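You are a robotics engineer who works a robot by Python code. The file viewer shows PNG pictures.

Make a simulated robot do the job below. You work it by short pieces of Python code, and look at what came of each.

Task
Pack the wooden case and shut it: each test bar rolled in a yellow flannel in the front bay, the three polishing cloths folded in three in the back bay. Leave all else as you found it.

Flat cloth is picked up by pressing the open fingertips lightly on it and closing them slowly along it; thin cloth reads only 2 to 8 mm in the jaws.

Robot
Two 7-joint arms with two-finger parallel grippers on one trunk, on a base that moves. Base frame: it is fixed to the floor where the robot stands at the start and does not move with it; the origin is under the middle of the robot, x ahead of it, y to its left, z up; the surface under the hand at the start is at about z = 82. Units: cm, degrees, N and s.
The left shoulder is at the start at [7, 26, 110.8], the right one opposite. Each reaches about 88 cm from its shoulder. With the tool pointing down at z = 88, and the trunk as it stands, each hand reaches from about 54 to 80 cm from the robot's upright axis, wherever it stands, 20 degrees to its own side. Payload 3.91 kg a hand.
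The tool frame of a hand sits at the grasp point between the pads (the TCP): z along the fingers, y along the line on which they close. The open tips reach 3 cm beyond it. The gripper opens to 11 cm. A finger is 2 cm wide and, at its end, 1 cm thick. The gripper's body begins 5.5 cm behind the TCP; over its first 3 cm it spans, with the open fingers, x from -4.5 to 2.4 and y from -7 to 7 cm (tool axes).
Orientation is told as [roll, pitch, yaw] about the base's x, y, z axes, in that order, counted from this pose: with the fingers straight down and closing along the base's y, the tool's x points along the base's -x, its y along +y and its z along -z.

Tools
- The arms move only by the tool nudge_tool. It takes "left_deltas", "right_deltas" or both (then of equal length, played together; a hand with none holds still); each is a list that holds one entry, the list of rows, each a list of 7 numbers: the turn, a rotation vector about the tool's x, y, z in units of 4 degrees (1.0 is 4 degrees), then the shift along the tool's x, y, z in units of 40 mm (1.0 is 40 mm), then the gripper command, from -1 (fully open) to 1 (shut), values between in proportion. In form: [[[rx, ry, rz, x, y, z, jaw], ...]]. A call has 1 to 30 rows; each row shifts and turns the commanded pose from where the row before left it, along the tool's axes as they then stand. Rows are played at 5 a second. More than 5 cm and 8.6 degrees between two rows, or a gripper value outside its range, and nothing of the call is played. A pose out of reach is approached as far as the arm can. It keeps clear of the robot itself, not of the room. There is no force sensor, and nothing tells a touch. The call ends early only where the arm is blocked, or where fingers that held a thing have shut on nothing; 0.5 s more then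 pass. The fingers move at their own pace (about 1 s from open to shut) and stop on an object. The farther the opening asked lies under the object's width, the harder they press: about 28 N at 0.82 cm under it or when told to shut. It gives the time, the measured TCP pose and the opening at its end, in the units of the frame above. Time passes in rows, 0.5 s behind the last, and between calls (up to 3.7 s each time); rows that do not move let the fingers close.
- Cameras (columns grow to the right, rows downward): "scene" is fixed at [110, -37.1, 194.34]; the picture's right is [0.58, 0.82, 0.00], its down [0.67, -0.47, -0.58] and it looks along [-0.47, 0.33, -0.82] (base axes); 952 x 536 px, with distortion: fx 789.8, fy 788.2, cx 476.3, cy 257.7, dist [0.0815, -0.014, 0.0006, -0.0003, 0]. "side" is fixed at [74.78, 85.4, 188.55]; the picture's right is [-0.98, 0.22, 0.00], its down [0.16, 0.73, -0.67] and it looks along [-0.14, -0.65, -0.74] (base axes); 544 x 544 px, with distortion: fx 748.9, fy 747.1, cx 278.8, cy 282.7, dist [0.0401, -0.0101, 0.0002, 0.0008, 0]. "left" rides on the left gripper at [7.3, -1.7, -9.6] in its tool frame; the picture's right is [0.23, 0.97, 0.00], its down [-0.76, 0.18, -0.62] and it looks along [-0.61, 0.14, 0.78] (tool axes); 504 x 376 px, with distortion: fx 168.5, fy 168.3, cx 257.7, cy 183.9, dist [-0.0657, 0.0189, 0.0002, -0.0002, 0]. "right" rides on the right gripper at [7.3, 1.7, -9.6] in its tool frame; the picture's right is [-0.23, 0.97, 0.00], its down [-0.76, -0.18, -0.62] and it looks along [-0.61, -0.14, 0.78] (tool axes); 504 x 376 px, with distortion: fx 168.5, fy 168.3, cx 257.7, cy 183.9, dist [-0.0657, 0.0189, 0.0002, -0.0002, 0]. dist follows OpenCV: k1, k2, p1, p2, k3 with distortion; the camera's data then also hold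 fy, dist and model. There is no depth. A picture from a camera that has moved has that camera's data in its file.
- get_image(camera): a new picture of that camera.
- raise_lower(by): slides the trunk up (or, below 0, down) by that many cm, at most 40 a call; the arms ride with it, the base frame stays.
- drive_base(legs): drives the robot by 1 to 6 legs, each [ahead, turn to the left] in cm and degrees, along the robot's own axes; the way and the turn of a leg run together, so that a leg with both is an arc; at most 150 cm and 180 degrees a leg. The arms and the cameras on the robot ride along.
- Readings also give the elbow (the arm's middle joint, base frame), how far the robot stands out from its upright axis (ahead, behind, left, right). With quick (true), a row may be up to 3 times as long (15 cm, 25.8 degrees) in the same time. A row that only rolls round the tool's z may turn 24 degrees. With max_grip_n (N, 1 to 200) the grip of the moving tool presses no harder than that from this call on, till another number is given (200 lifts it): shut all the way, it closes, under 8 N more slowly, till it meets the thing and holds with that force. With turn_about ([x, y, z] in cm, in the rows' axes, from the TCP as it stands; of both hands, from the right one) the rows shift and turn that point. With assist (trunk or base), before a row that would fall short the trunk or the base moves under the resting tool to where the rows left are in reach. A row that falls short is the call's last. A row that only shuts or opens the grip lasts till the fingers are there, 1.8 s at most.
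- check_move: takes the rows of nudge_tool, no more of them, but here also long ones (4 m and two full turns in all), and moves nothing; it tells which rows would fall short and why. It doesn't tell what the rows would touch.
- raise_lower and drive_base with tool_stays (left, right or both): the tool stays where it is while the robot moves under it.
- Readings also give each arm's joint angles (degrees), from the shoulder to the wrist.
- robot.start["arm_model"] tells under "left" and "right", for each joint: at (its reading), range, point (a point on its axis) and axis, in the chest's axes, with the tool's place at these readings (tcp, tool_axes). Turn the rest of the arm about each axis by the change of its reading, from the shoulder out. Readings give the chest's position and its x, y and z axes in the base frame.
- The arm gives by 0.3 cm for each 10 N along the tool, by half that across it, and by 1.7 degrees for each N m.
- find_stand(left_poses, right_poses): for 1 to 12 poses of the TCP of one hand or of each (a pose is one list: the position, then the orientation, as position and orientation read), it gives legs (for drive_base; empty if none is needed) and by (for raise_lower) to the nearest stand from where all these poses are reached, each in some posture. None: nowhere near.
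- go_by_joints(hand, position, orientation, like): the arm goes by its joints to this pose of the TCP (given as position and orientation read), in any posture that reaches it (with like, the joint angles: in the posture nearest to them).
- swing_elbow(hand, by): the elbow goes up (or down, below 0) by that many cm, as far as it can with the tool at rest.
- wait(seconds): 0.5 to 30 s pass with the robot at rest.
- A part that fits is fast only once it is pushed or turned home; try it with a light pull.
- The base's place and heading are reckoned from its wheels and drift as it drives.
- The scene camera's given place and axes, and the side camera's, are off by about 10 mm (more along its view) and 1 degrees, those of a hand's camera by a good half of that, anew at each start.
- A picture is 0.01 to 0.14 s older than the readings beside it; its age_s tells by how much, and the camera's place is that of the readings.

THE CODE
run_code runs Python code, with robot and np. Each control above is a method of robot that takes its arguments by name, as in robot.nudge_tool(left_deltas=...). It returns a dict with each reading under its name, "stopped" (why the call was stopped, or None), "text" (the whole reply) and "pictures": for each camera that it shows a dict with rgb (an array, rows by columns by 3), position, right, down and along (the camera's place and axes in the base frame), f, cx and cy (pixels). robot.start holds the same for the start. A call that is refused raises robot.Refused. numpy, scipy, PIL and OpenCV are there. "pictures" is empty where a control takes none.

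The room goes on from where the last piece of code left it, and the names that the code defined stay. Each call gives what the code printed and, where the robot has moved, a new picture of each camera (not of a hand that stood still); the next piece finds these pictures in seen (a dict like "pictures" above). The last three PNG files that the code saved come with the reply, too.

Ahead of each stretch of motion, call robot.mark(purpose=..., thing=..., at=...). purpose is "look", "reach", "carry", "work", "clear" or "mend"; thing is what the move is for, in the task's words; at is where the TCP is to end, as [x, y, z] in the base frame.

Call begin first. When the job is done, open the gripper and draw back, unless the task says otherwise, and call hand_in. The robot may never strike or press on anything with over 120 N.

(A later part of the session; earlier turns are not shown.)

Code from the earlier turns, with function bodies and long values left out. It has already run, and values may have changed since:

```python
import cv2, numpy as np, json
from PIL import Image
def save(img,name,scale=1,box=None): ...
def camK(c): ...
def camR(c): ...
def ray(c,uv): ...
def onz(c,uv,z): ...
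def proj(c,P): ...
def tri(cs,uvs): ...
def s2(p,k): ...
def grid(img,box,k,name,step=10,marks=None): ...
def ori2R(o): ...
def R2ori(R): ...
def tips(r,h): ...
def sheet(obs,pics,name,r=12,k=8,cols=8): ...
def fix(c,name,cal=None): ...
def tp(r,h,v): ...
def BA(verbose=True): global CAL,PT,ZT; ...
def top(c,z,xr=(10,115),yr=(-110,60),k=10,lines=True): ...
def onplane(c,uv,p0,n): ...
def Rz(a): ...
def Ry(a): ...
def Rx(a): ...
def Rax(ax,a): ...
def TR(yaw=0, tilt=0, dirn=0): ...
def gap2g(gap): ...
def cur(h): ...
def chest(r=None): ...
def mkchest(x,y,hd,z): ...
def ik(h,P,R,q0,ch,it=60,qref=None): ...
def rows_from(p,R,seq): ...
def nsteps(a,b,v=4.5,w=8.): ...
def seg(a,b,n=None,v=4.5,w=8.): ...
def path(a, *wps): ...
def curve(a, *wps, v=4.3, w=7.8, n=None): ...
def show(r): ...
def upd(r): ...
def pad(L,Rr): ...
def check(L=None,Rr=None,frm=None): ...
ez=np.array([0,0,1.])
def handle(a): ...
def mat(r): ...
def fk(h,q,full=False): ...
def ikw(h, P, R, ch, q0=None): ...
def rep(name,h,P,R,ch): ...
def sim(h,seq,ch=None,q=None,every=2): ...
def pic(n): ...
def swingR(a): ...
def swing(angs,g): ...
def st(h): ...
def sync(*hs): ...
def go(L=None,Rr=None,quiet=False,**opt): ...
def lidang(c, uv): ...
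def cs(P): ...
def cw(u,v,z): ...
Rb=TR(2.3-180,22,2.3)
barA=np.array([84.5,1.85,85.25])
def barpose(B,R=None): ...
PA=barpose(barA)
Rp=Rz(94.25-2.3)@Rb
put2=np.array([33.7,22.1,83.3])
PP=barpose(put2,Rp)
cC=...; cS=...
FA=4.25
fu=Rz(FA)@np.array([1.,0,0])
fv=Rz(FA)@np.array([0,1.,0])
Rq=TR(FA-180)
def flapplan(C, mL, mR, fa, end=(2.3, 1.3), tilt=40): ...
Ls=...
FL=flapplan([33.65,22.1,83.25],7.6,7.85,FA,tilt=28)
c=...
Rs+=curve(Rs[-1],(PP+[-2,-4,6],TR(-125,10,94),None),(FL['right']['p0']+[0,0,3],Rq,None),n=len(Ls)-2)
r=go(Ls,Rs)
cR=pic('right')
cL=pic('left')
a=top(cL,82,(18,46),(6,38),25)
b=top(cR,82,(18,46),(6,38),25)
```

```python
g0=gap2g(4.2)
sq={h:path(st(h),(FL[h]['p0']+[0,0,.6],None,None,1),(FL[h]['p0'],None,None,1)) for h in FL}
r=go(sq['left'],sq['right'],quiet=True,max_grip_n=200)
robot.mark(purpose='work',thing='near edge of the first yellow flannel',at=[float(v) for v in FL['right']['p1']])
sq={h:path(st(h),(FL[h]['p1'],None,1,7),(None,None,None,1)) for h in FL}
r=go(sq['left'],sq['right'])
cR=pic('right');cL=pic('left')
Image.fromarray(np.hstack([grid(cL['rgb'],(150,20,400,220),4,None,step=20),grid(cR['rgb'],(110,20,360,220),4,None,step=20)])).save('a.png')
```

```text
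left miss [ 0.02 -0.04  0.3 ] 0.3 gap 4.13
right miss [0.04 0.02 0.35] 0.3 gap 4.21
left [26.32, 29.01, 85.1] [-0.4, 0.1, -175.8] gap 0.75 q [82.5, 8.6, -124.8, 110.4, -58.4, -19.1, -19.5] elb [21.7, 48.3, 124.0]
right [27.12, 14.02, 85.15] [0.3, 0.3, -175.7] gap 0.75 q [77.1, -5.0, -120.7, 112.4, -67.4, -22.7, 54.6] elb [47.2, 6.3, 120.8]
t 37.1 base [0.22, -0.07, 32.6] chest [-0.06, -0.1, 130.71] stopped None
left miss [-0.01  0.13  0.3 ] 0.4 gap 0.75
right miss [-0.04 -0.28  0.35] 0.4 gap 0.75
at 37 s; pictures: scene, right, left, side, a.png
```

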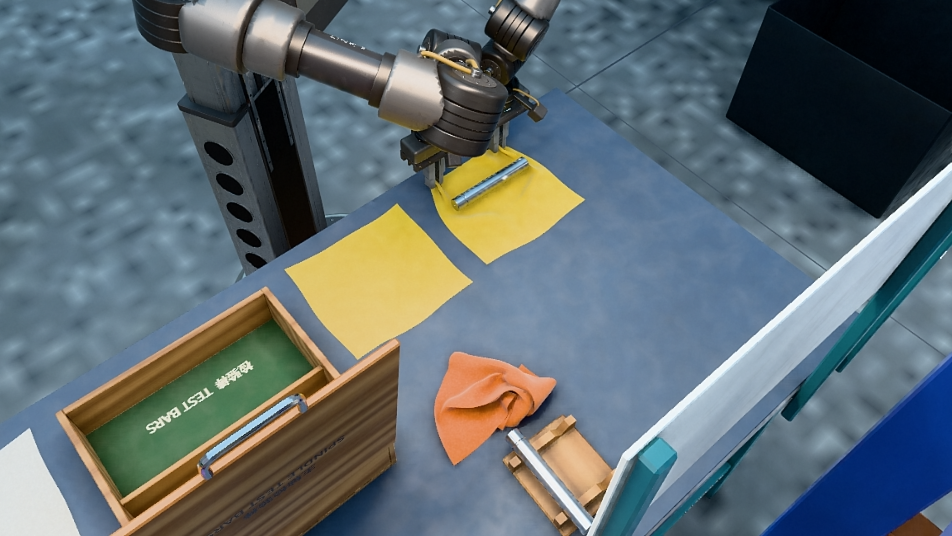

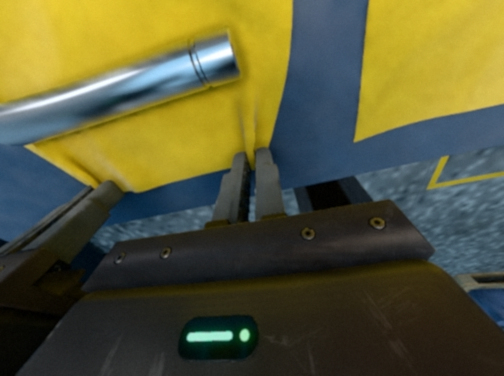

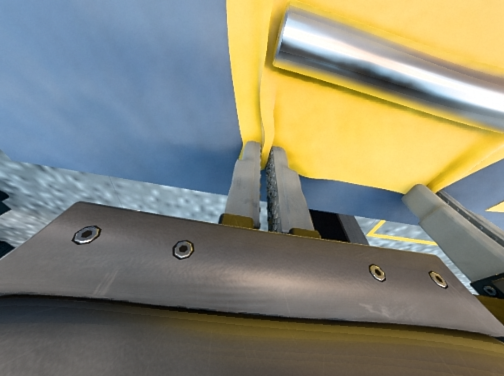

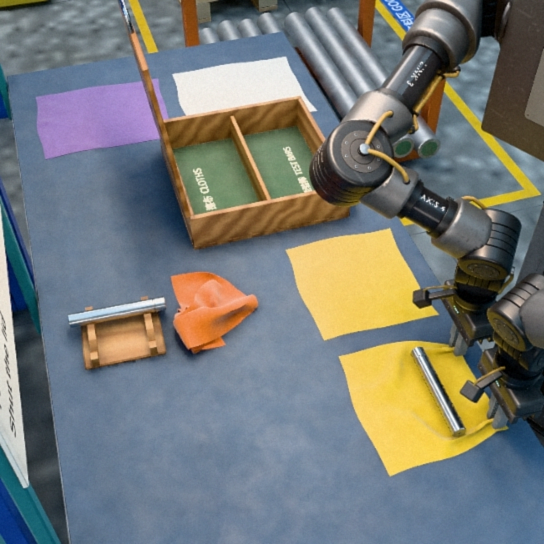

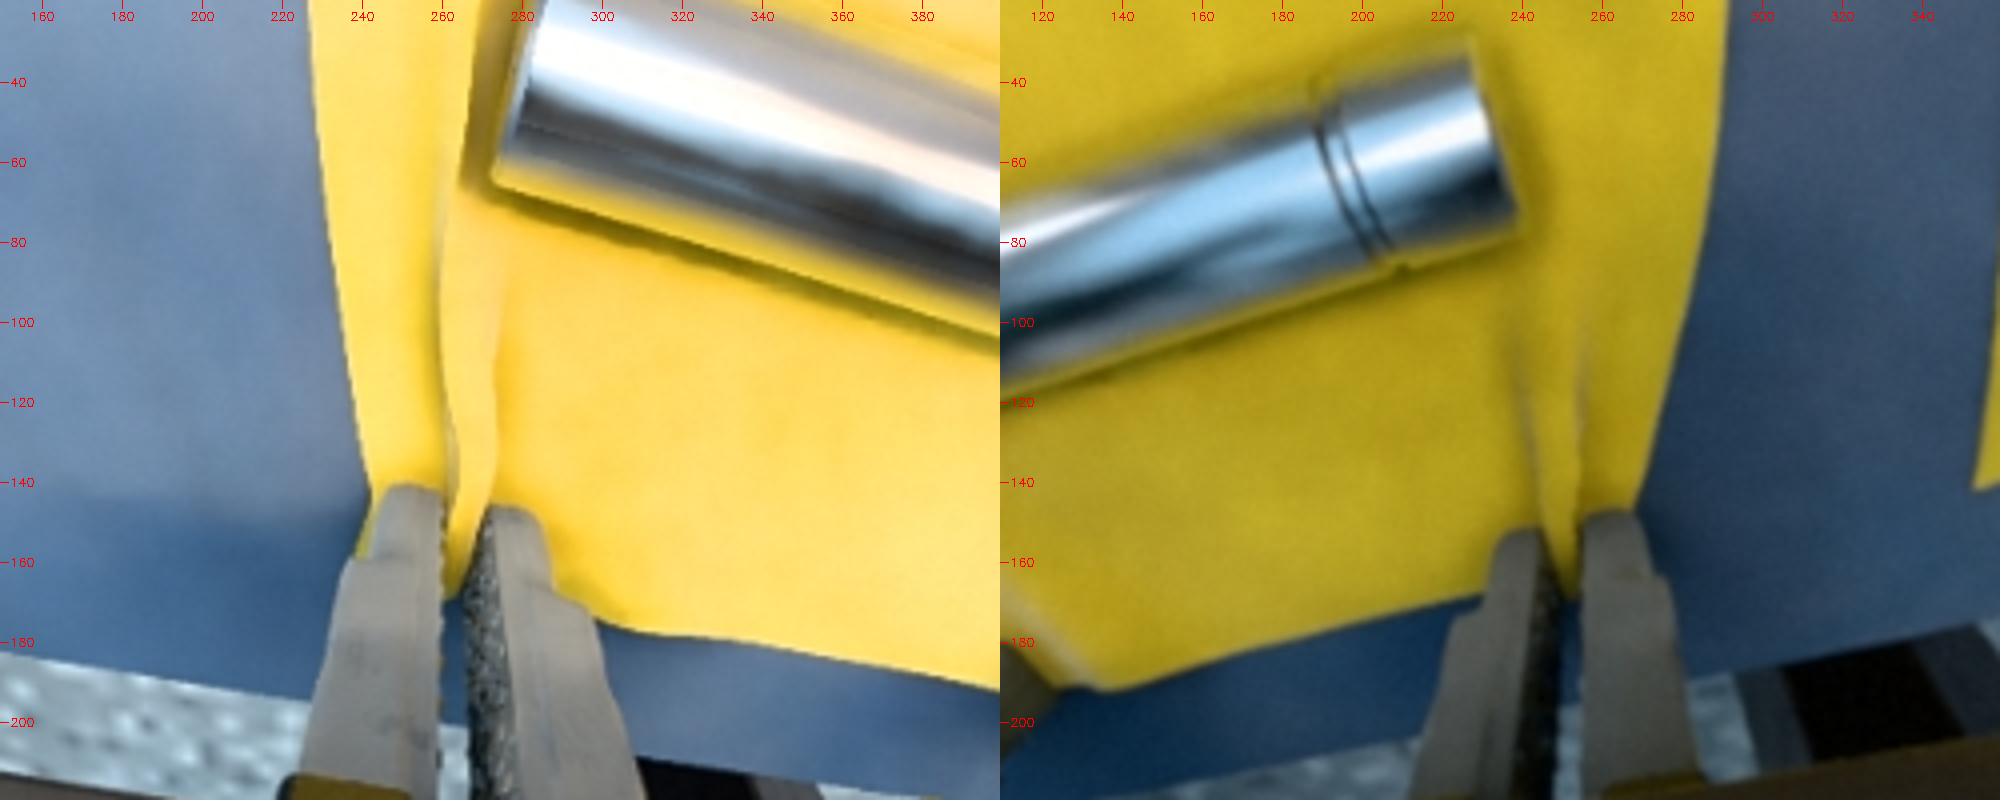

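```python
FL=flapplan([33.65,22.1,83.4],7.6,7.85,FA,tilt=28,end=(2.4,1.4))
robot.mark(purpose='work',thing='first yellow flannel, edge over the bar',at=[float(v) for v in FL['right']['fold'][-1][0]])
r=go(FL['left']['fold'],FL['right']['fold'])
def zoom(c,P,w=60,h=45,k=8,marks=None):
    u,v=proj(c,P)[0].astype(int);return grid(c['rgb'],(u-w,v-h,u+w,v+h),k,None,marks=None if marks is None else proj(c,marks))
def zooms(P,name='a.png',w=70,h=55,k=7,marks=None):
    global cC,cS
    cC=pic('scene');cS=pic('side');Image.fromarray(np.hstack([zoom(cC,P,w,h,k,marks),zoom(cS,P,w,h,k,marks)])).save(name)
zooms([35,22,84])
```

```text
left [36.02, 29.55, 87.99] [0.0, -27.8, -175.7] gap 0.73 q [84.2, -13.6, -131.8, 58.4, -72.6, 35.2, -48.0] elb [28.1, 35.6, 125.0]
right [37.06, 15.07, 87.97] [-0.4, -28.0, -175.5] gap 0.75 q [79.6, 15.3, -113.7, 94.5, -55.9, 14.7, 16.9] elb [54.5, -4.7, 122.7]
t 39.8 base [0.22, -0.07, 32.6] chest [-0.01, 0.05, 130.67] stopped None
left miss [-0.01 -0.05  0.07] 0.2 gap 0.73
right miss [-0.05  0.03  0.05] 0.4 gap 0.75
at 40 s; pictures: scene, right, left, side, a.png
```

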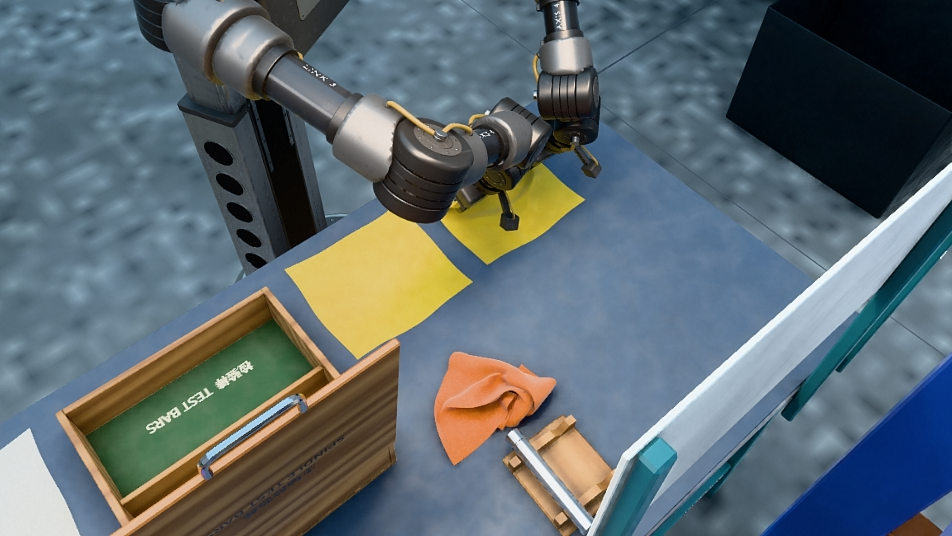

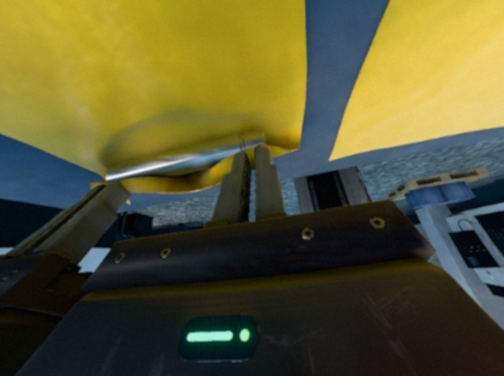

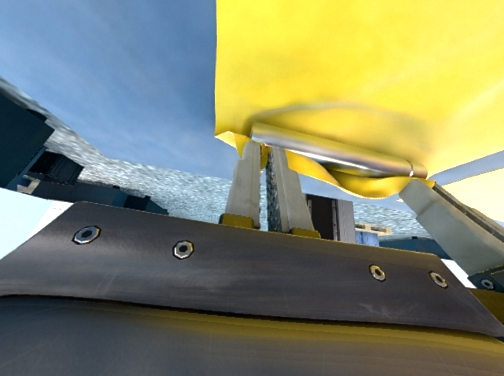

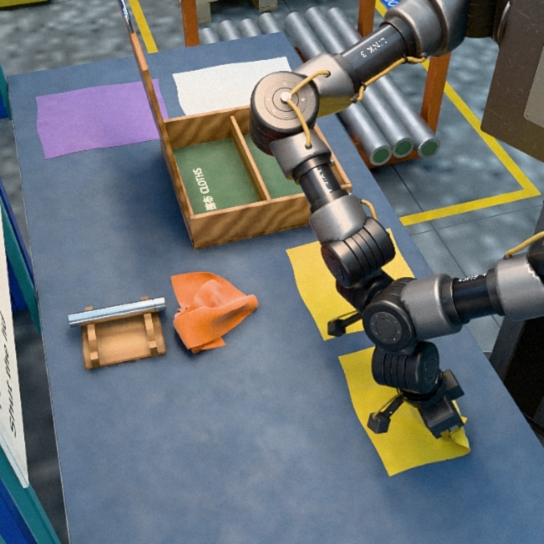

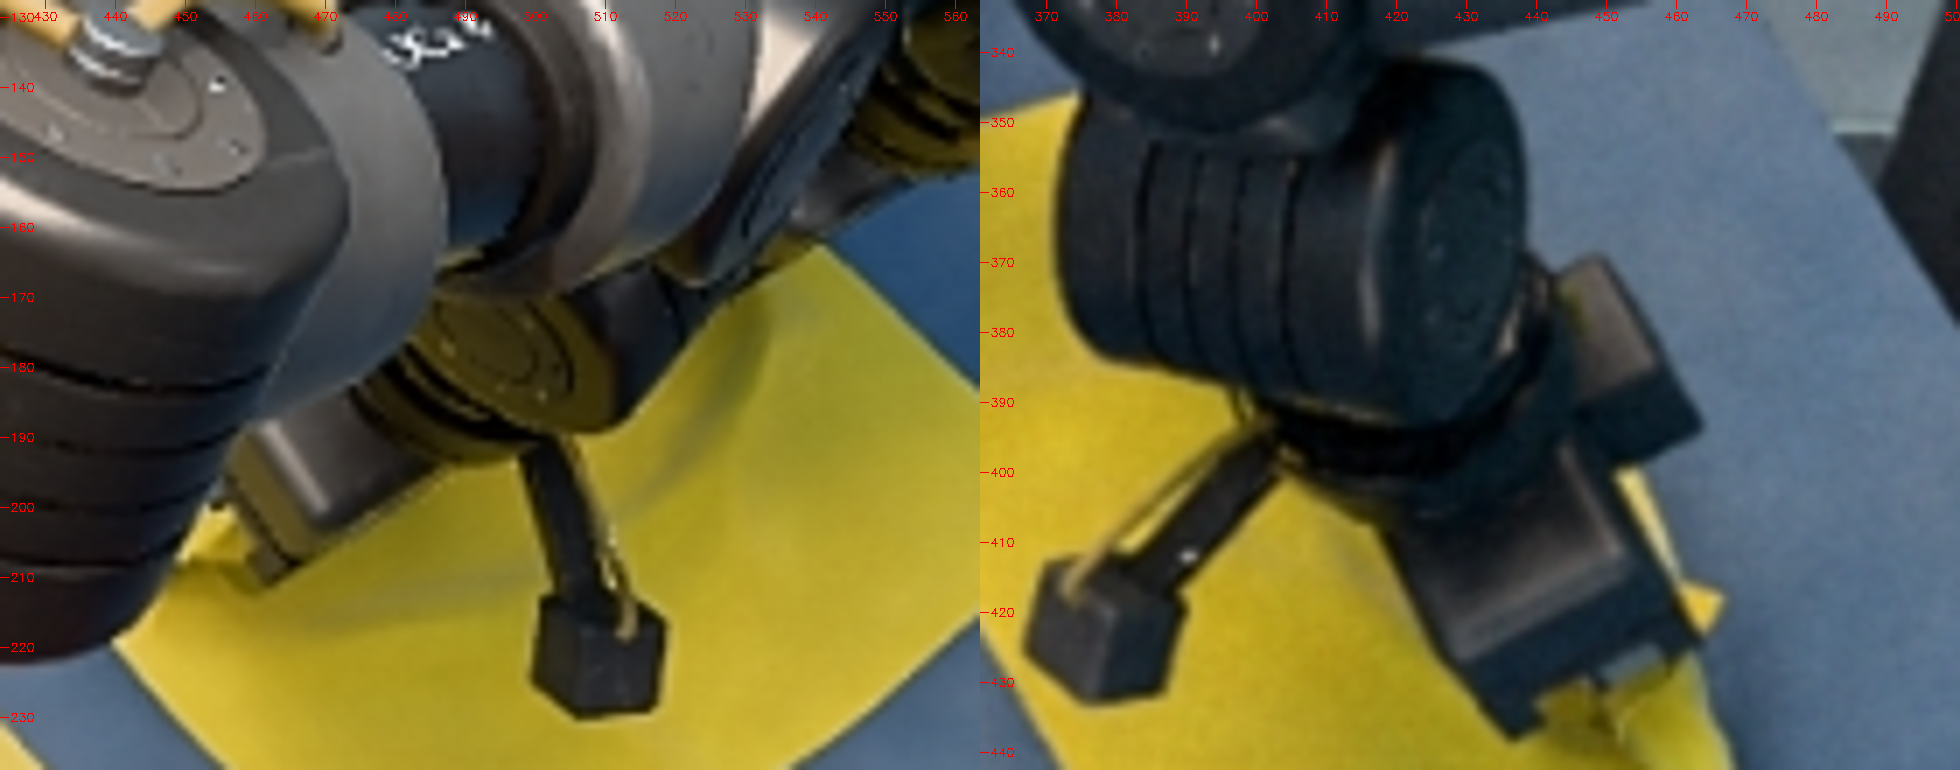

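```python
cR=pic('right');cL=pic('left')
def gam(im,g): return (255*(im/255.)**g).astype('u1')
a=grid(gam(cL['rgb'],1.6),(195,90,475,220),6,None,step=20);b=grid(gam(cR['rgb'],.6),(60,100,340,230),6,None,step=20)
Image.fromarray(np.vstack([a,b])).save('a.png')
print(*tri([cL,cR],[(253,131),(107,177)]),*tri([cL,cR],[(411,171),(243,143)]))
```

```text
[34.78 30.58 83.5 ] [0.18 0.18] [36.01 15.48 83.52] [0.03 0.03]
at 40 s; pictures: a.png
```

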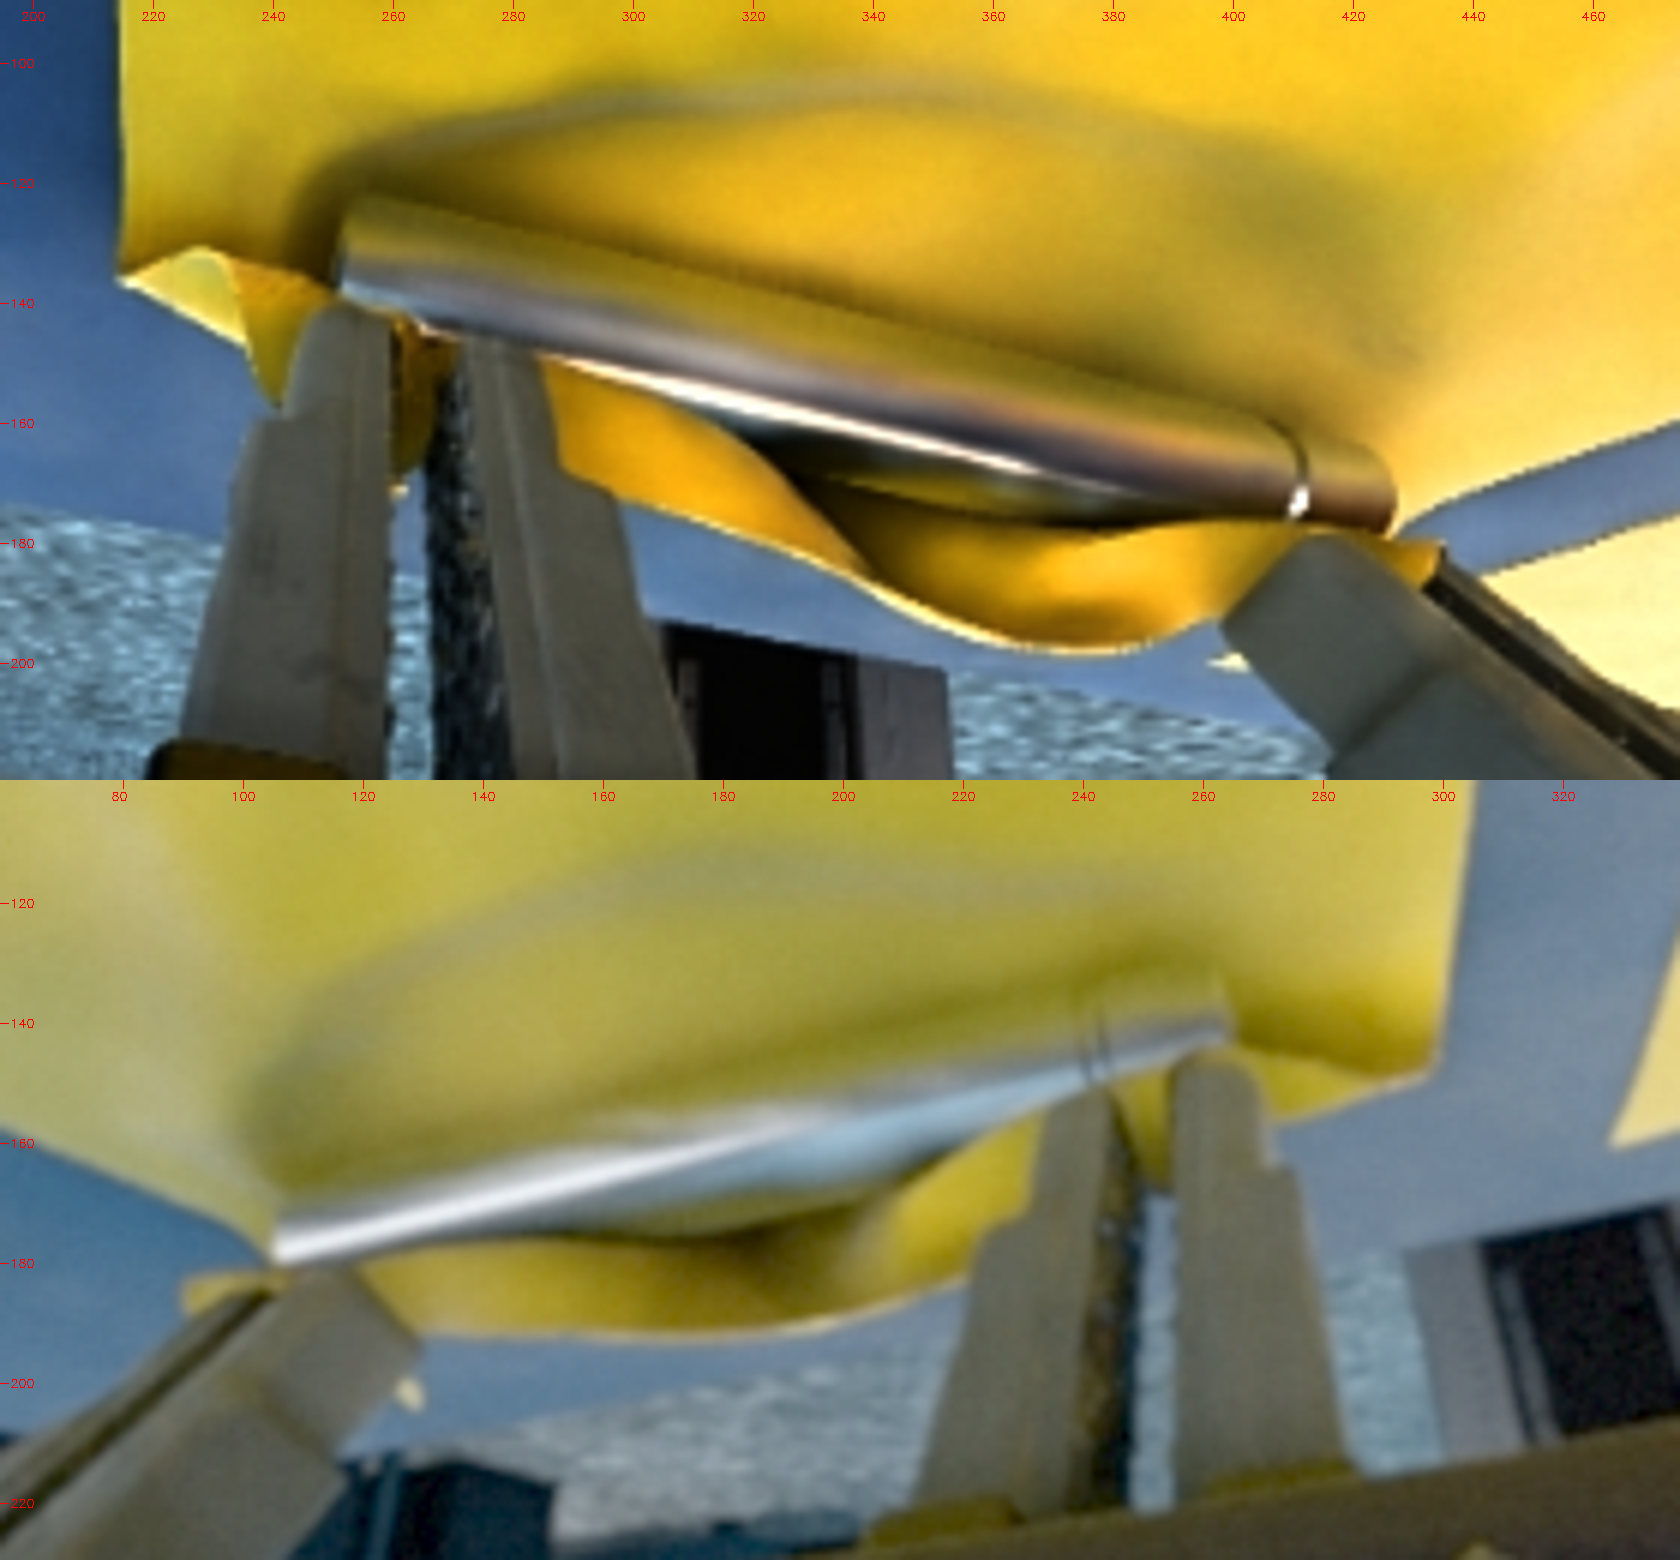

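```python
def match(c1,pts1,c2,curve2):
    c2p=np.array(curve2,float);t=np.linspace(0,len(c2p)-1,200);cc=np.c_[np.interp(t,range(len(c2p)),c2p[:,0]),np.interp(t,range(len(c2p)),c2p[:,1])]
    for p in pts1:
        res=[tri([c1,c2],[p,q]) for q in cc[::2]]
        e=np.array([r_[1][0] for r_ in res]);loc=[i for i in range(len(e)) if e[i]<=e[max(0,i-4):i+5].min() and e[i]<.12]
        print(p,[(np.round(res[i][0],1).tolist(),e[i]) for i in loc[::2]])
match(cL,[(300,174),(320,179),(340,188),(372,198),(395,193)],cR,[(125,189),(150,189.5),(180,191.5),(200,189),(220,183)])
for y in(26,22,18): print(y,onplane(cL,[(340,188),(372,198)],[0,y,0],np.array([0,1.,0])),onplane(cR,[(150,189.5),(180,191.5)],[0,y,0],np.array([0,1.,0])))
```

```text
(300, 174) [([33.7, 25.9, 85.4], np.float64(0.0))]
(320, 179) [([34.8, 24.6, 86.1], np.float64(0.01))]
(340, 188) [([34.9, 22.9, 86.5], np.float64(0.01))]
(372, 198) [([35.9, 20.8, 87.2], np.float64(0.0)), ([35.8, 20.7, 87.2], np.float64(0.0)), ([35.6, 20.4, 87.1], np.float64(0.01)), ([34.4, 19.0, 86.4], np.float64(0.0))]
(395, 193) [([38.4, 21.8, 87.9], np.float64(0.0))]
26 [[38.47 26.   88.55]
 [40.26 26.   89.67]] [[33.58 26.   85.35]
 [28.18 26.   83.51]]
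22 [[33.92 22.   85.93]
 [36.91 22.   87.81]] [[38.12 22.   87.78]
 [34.45 22.   86.53]]
18 [[29.37 18.   83.31]
 [33.57 18.   85.94]] [[42.66 18.   90.2 ]
 [40.72 18.   89.54]]
at 40 s; pictures: none, as the robot has not moved
```

```python
sq={}
for h,s in(('left',1),('right',-1)):
    P,R,g=st(h);R2=Rax(fv,24)@Rq;E=P+R@np.array([1,0,3.])
    def at(d,t,E=E): R=Rax(fv,t)@Rq;return E+d[0]*fu+d[1]*fv+d[2]*ez-R@np.array([1,0,3.]),R
    sq[h]=path(st(h),(*at((1.2,0,-.5),26),1,2),(*at((1.2,.5*s,-.4),26),gap2g(2.2),2),(*at((1.6,.8*s,-.3),24),gap2g(3.2),1),(*at((4.2,.8*s,0.2),18),gap2g(3.2),3),(*at((6,1.5*s,5),12),gap2g(4),2))
check(sq['left'],sq['right'])
r=go(sq['left'],sq['right'])
def handzoom(name='b.png',box=(60,20,460,220),k=4,hs=('left','right')):
    global cL,cR
    cR=pic('right');cL=pic('left');ims=[]
    for h in hs:
        c=cL if h=='left' else cR;im=c['rgb'];m=im[box[1]:box[3],box[0]:box[2]].mean()/255
        ims.append(grid(gam(im,np.clip(np.log(.5)/np.log(m),.5,2)),box,k,None,step=20))
    Image.fromarray(np.vstack(ims)).save(name)
handzoom()
```

```text
every row is in reach
left [40.97, 31.42, 92.97] [0.0, -11.7, -175.8] gap 4.06 q [91.6, -5.4, -122.9, 71.3, -66.7, 20.6, -41.0] elb [26.8, 40.6, 130.3]
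right [42.33, 13.97, 92.93] [0.0, -11.6, -175.9] gap 3.98 q [89.0, 17.2, -114.5, 104.4, -61.4, 3.6, 24.2] elb [55.6, -5.5, 128.9]
t 42.6 base [0.22, -0.07, 32.6] chest [0.06, 0.02, 130.88] stopped None
left miss [-0.05 -0.05  0.03] 0.3 gap 4.06
right miss [ 0.    0.05 -0.01] 0.4 gap 3.98
at 43 s; pictures: scene, right, left, side, b.png
```

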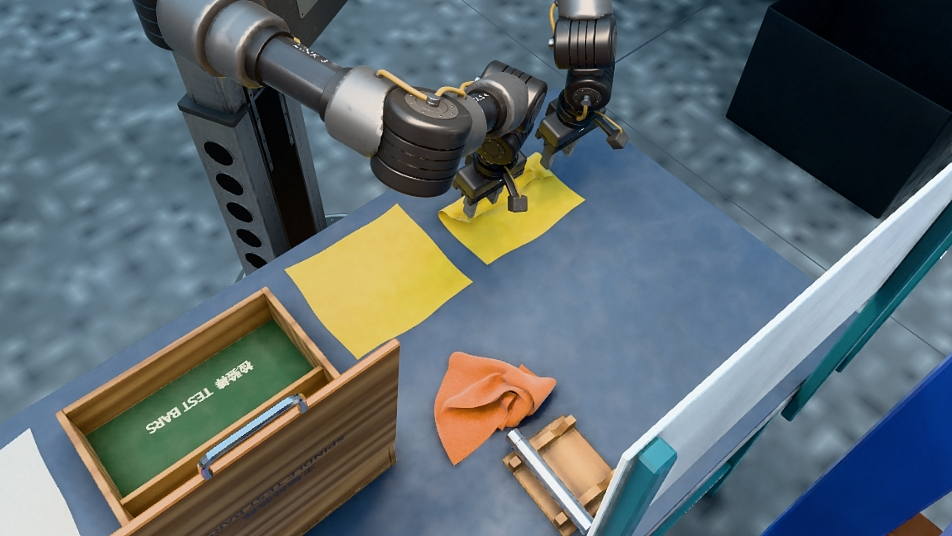

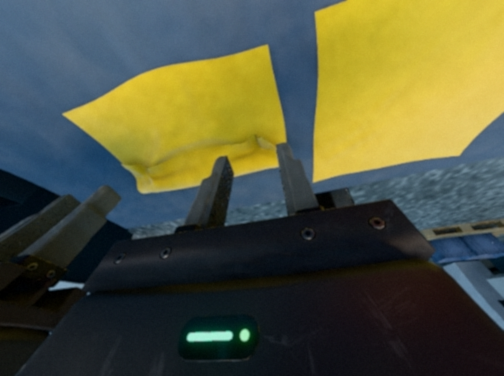

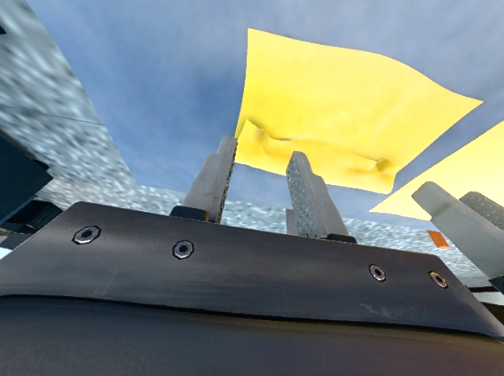

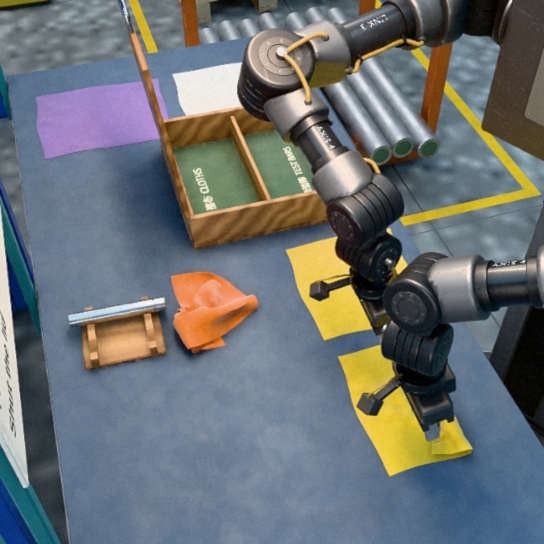

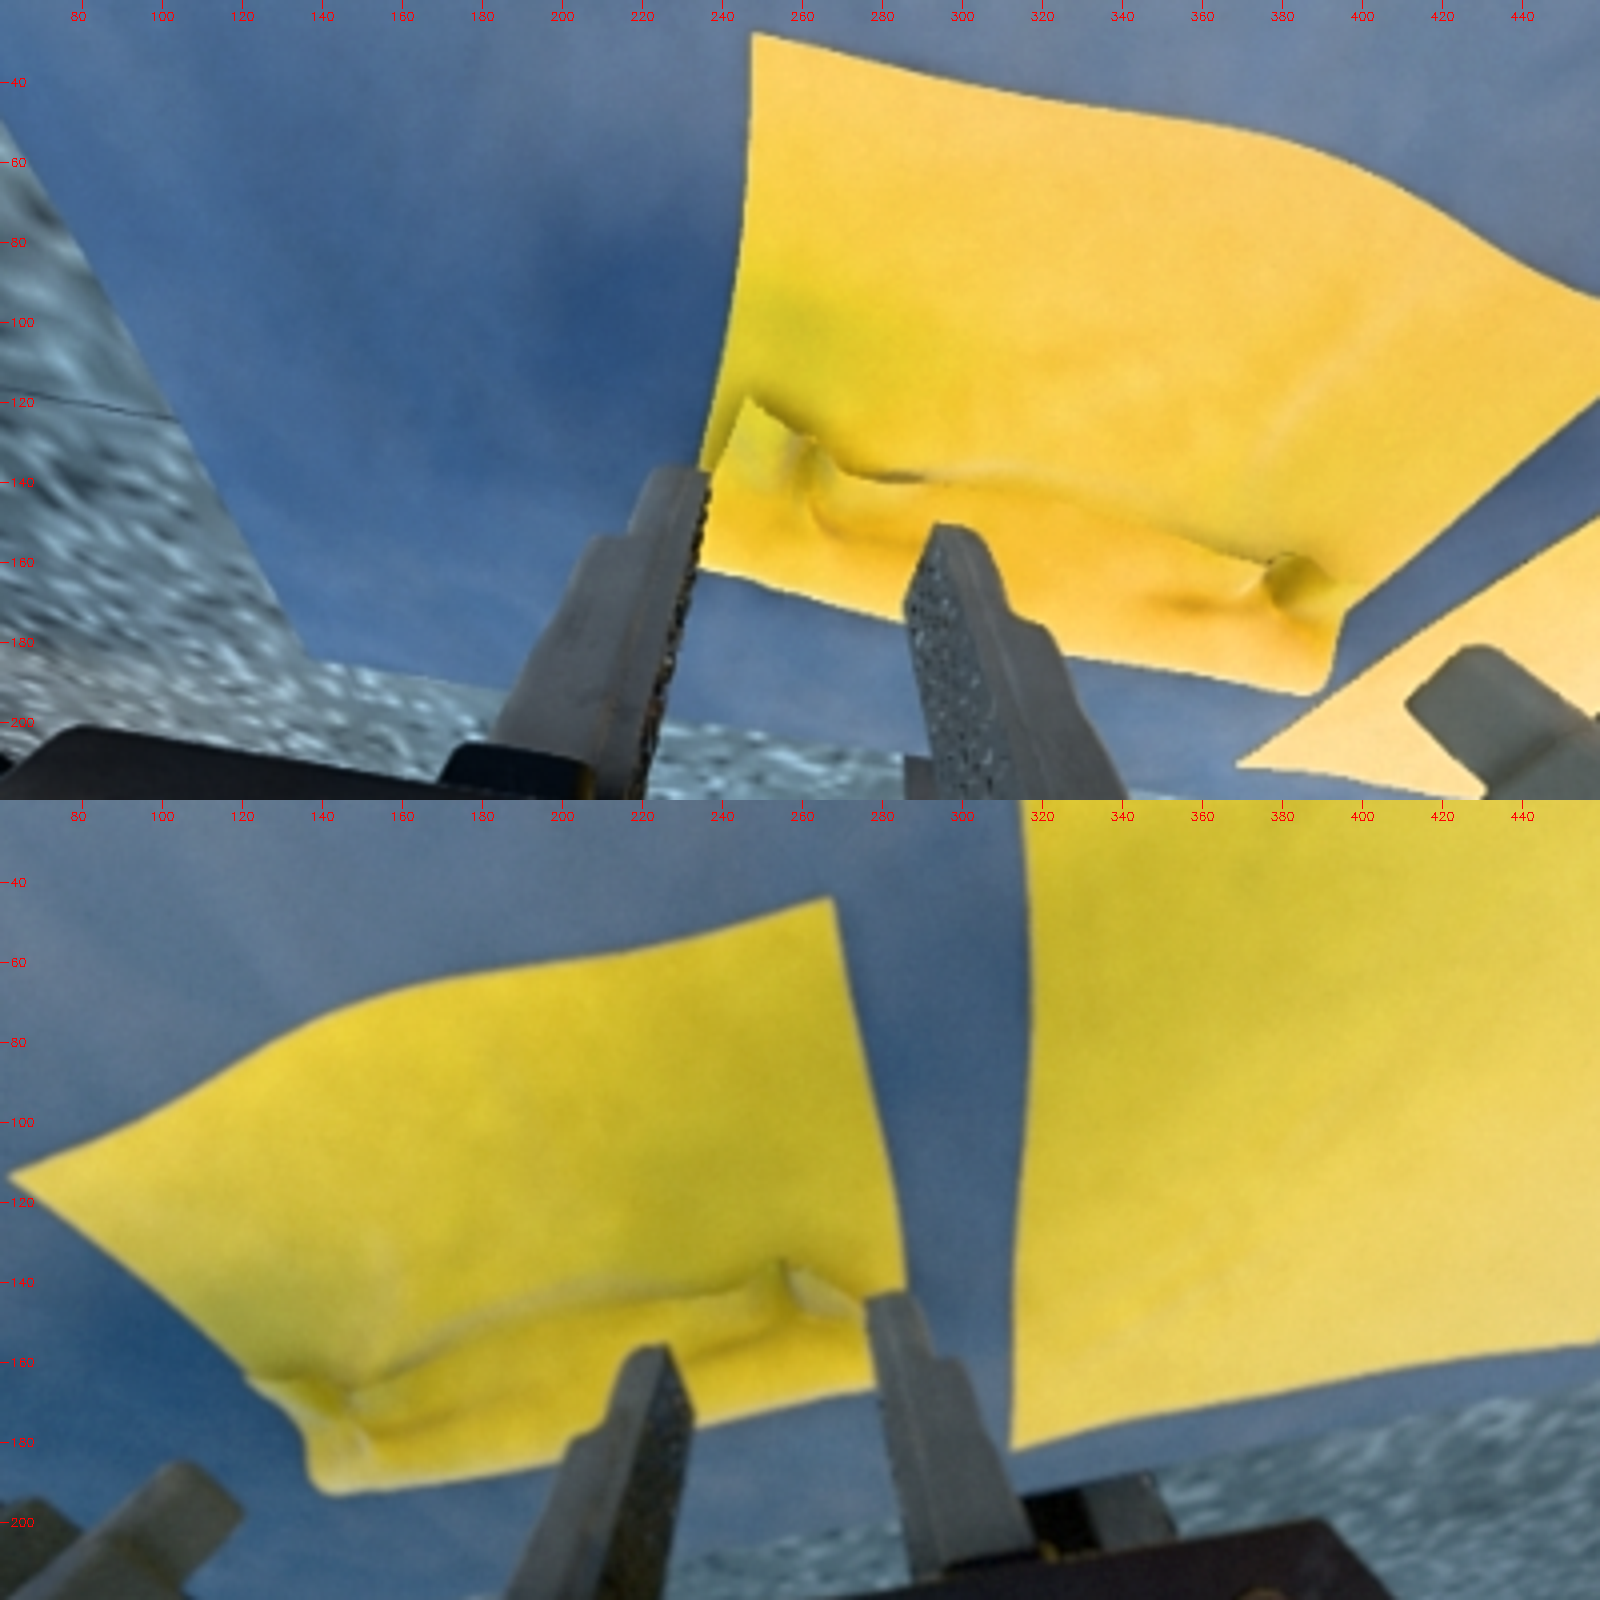

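```python
def enh(im):
    lab=cv2.cvtColor(im,cv2.COLOR_RGB2LAB);lab[...,0]=cv2.createCLAHE(4,(3,3)).apply(lab[...,0]);return cv2.cvtColor(lab,cv2.COLOR_LAB2RGB)
def tops(cams,z,xr,yr,k,name='a.png',cols=2,e=True):
    ims=[]
    for c in cams:
        c=dict(c)
        if e: c['rgb']=enh(c['rgb'])
        ims.append(top(c,z,xr,yr,k))
    while len(ims)%cols: ims.append(ims[0]*0)
    Image.fromarray(np.vstack([np.hstack(ims[i:i+cols]) for i in range(0,len(ims),cols)])).save(name)
cC=pic('scene');cS=pic('side')
tops([cL,cR,cC,cS],82.6,(27,51),(7,37),28)
print('flap corners',*tri([cL,cR],[(246,119),(121,164)]),*tri([cL,cR],[(380,157.5),(256,135)]))
def sil(c,uvs,zc,rad):
    # x of a roll's axis (along y) from a silhouette ray, both signs
    out=[]
    for d in ray(c,uvs):
        p=np.array(c['position']);n=np.cross(d,fv);n/=np.linalg.norm(n);n*=np.sign(n[2])
        t=(zc+rad*n[2]-p[2])/d[2];q=p+d*t;out.append(q-rad*n)
    return np.array(out)
print(sil(cL,[(240,162),(280,173.5),(340,185),(380,192.5)],83.4,1.55),sil(cR,[(160,192),(198,185.5),(240,174.5),(275,167)],83.4,1.55))
```

```text
flap corners [38.71 33.22 82.71] [0.09 0.09] [38.51 13.77 81.18] [0.13 0.13]
[[35.09 32.69 83.4 ]
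 [34.9  27.28 83.4 ]
 [35.7  18.61 83.4 ]
 [36.36 12.13 83.4 ]] [[34.63 29.8  83.4 ]
 [34.83 23.44 83.4 ]
 [35.81 16.85 83.4 ]
 [36.26 11.95 83.4 ]]
at 43 s; pictures: a.png
```

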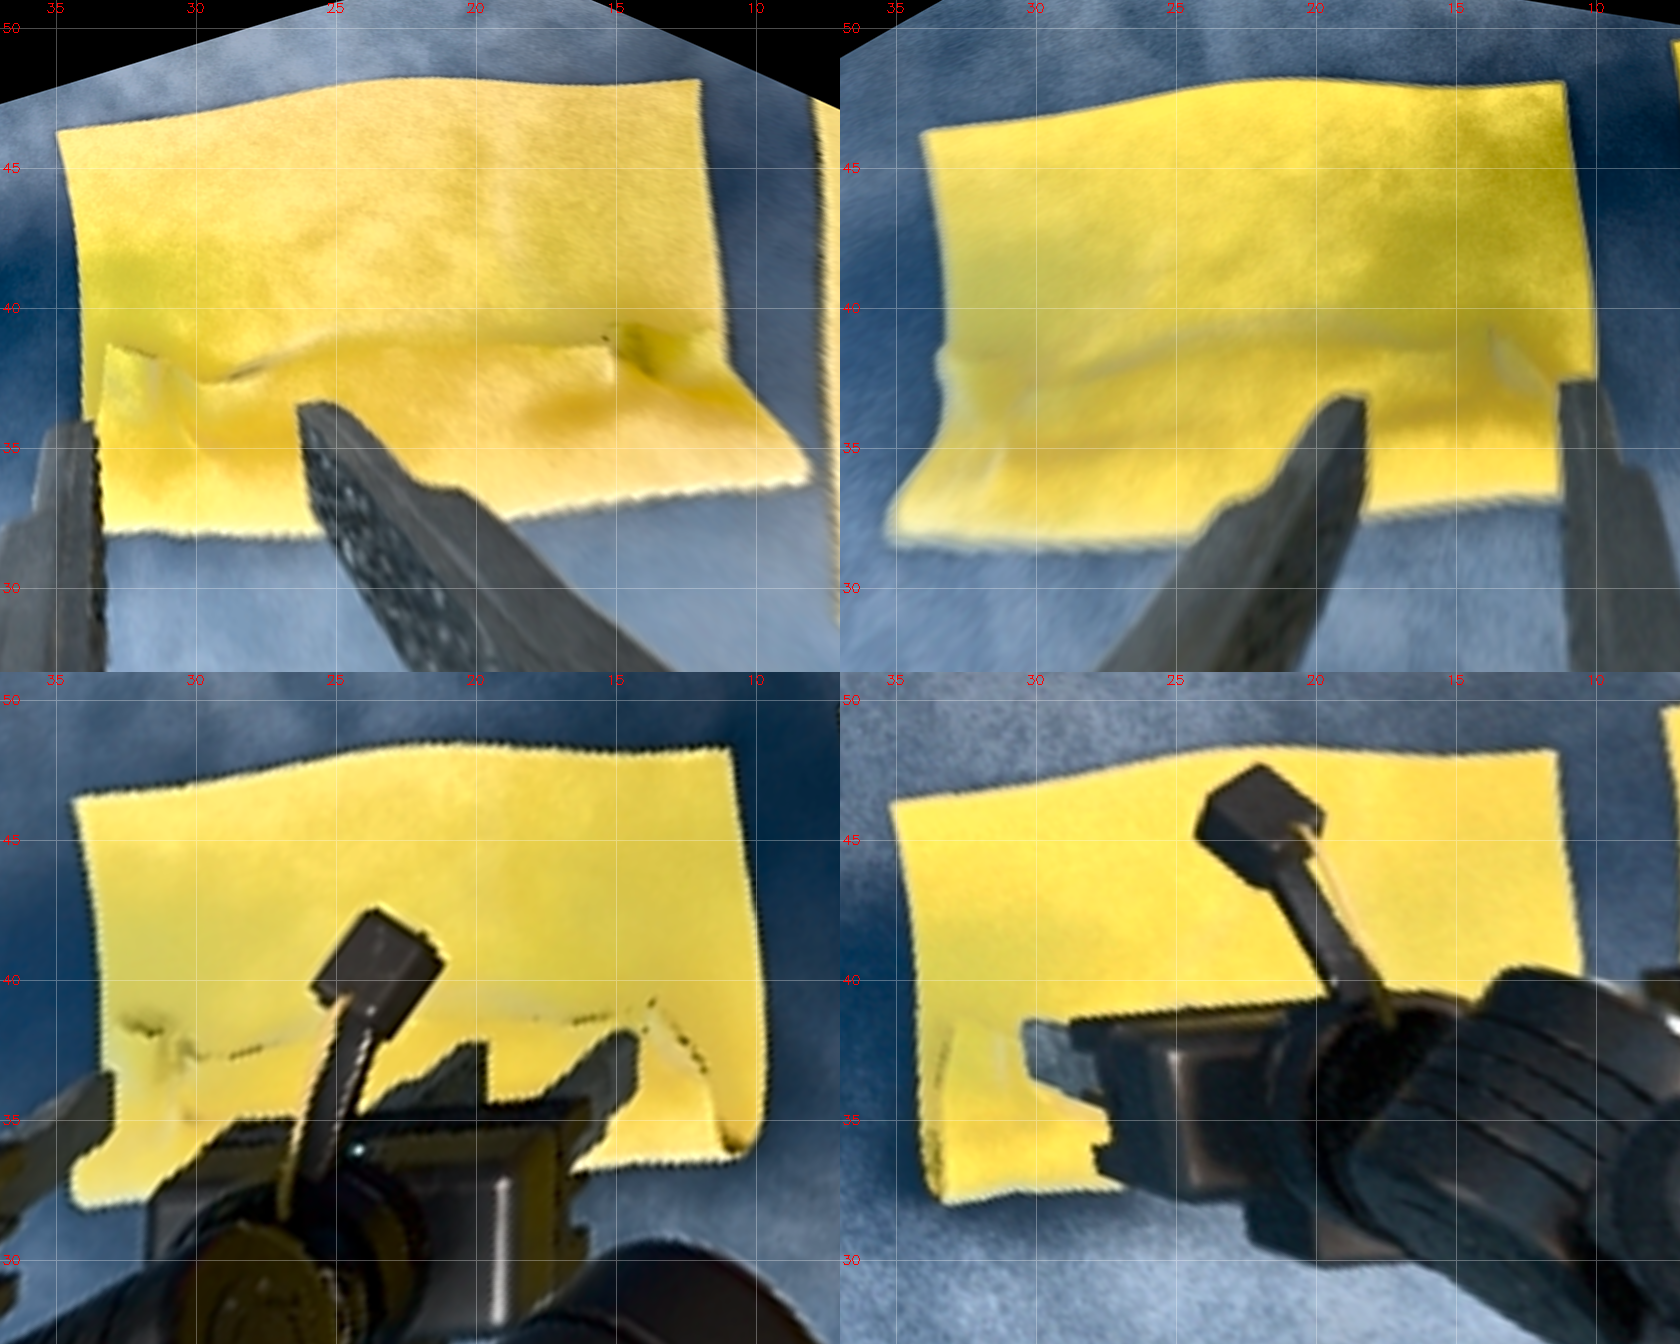

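```python
RA=4.8; ru=Rz(RA)@np.array([1.,0,0]); rv=Rz(RA)@np.array([0,1.,0]);Rs_=TR(RA-180)
C0=np.array([35.05,22.1,0])
Ls=curve(st('left'),((37,43,99),TR(-170),gap2g(4.2)),n=5)
Rs=curve(st('right'),(C0+[1.5,-1,90.6],Rs_,gap2g(10)),(C0+[0,0,88.6],Rs_,gap2g(10)),n=5)
Rs+=path(Rs[-1],(C0+[0,0,87.8],None,None,1))
check(Ls,Rs)
robot.mark(purpose='reach',thing='first test bar in its flannel',at=[float(v) for v in Rs[-1][0]])
r=go(Ls,Rs)
zooms(C0+[2,0,84]);handzoom(hs=['right'])
```

```text
every row is in reach
left [36.94, 42.99, 98.98] [0.3, 0.1, -170.0] gap 4.06 q [100.7, 17.6, -120.5, 93.8, -62.0, 8.5, -36.9] elb [18.0, 52.8, 135.9]
right [34.97, 22.17, 87.81] [0.0, 0.2, -175.1] gap 9.96 q [83.7, -3.8, -117.3, 95.5, -63.9, -8.9, 36.4] elb [48.4, 6.3, 125.1]
t 44.4 base [0.22, -0.07, 32.6] chest [-0.02, 0.05, 130.62] stopped None
left miss [-0.06 -0.01 -0.02] 0.3 gap 4.06
right miss [-0.08  0.07  0.01] 0.2 gap 9.96
at 44 s; pictures: scene, right, left, side, a.png, b.png
```

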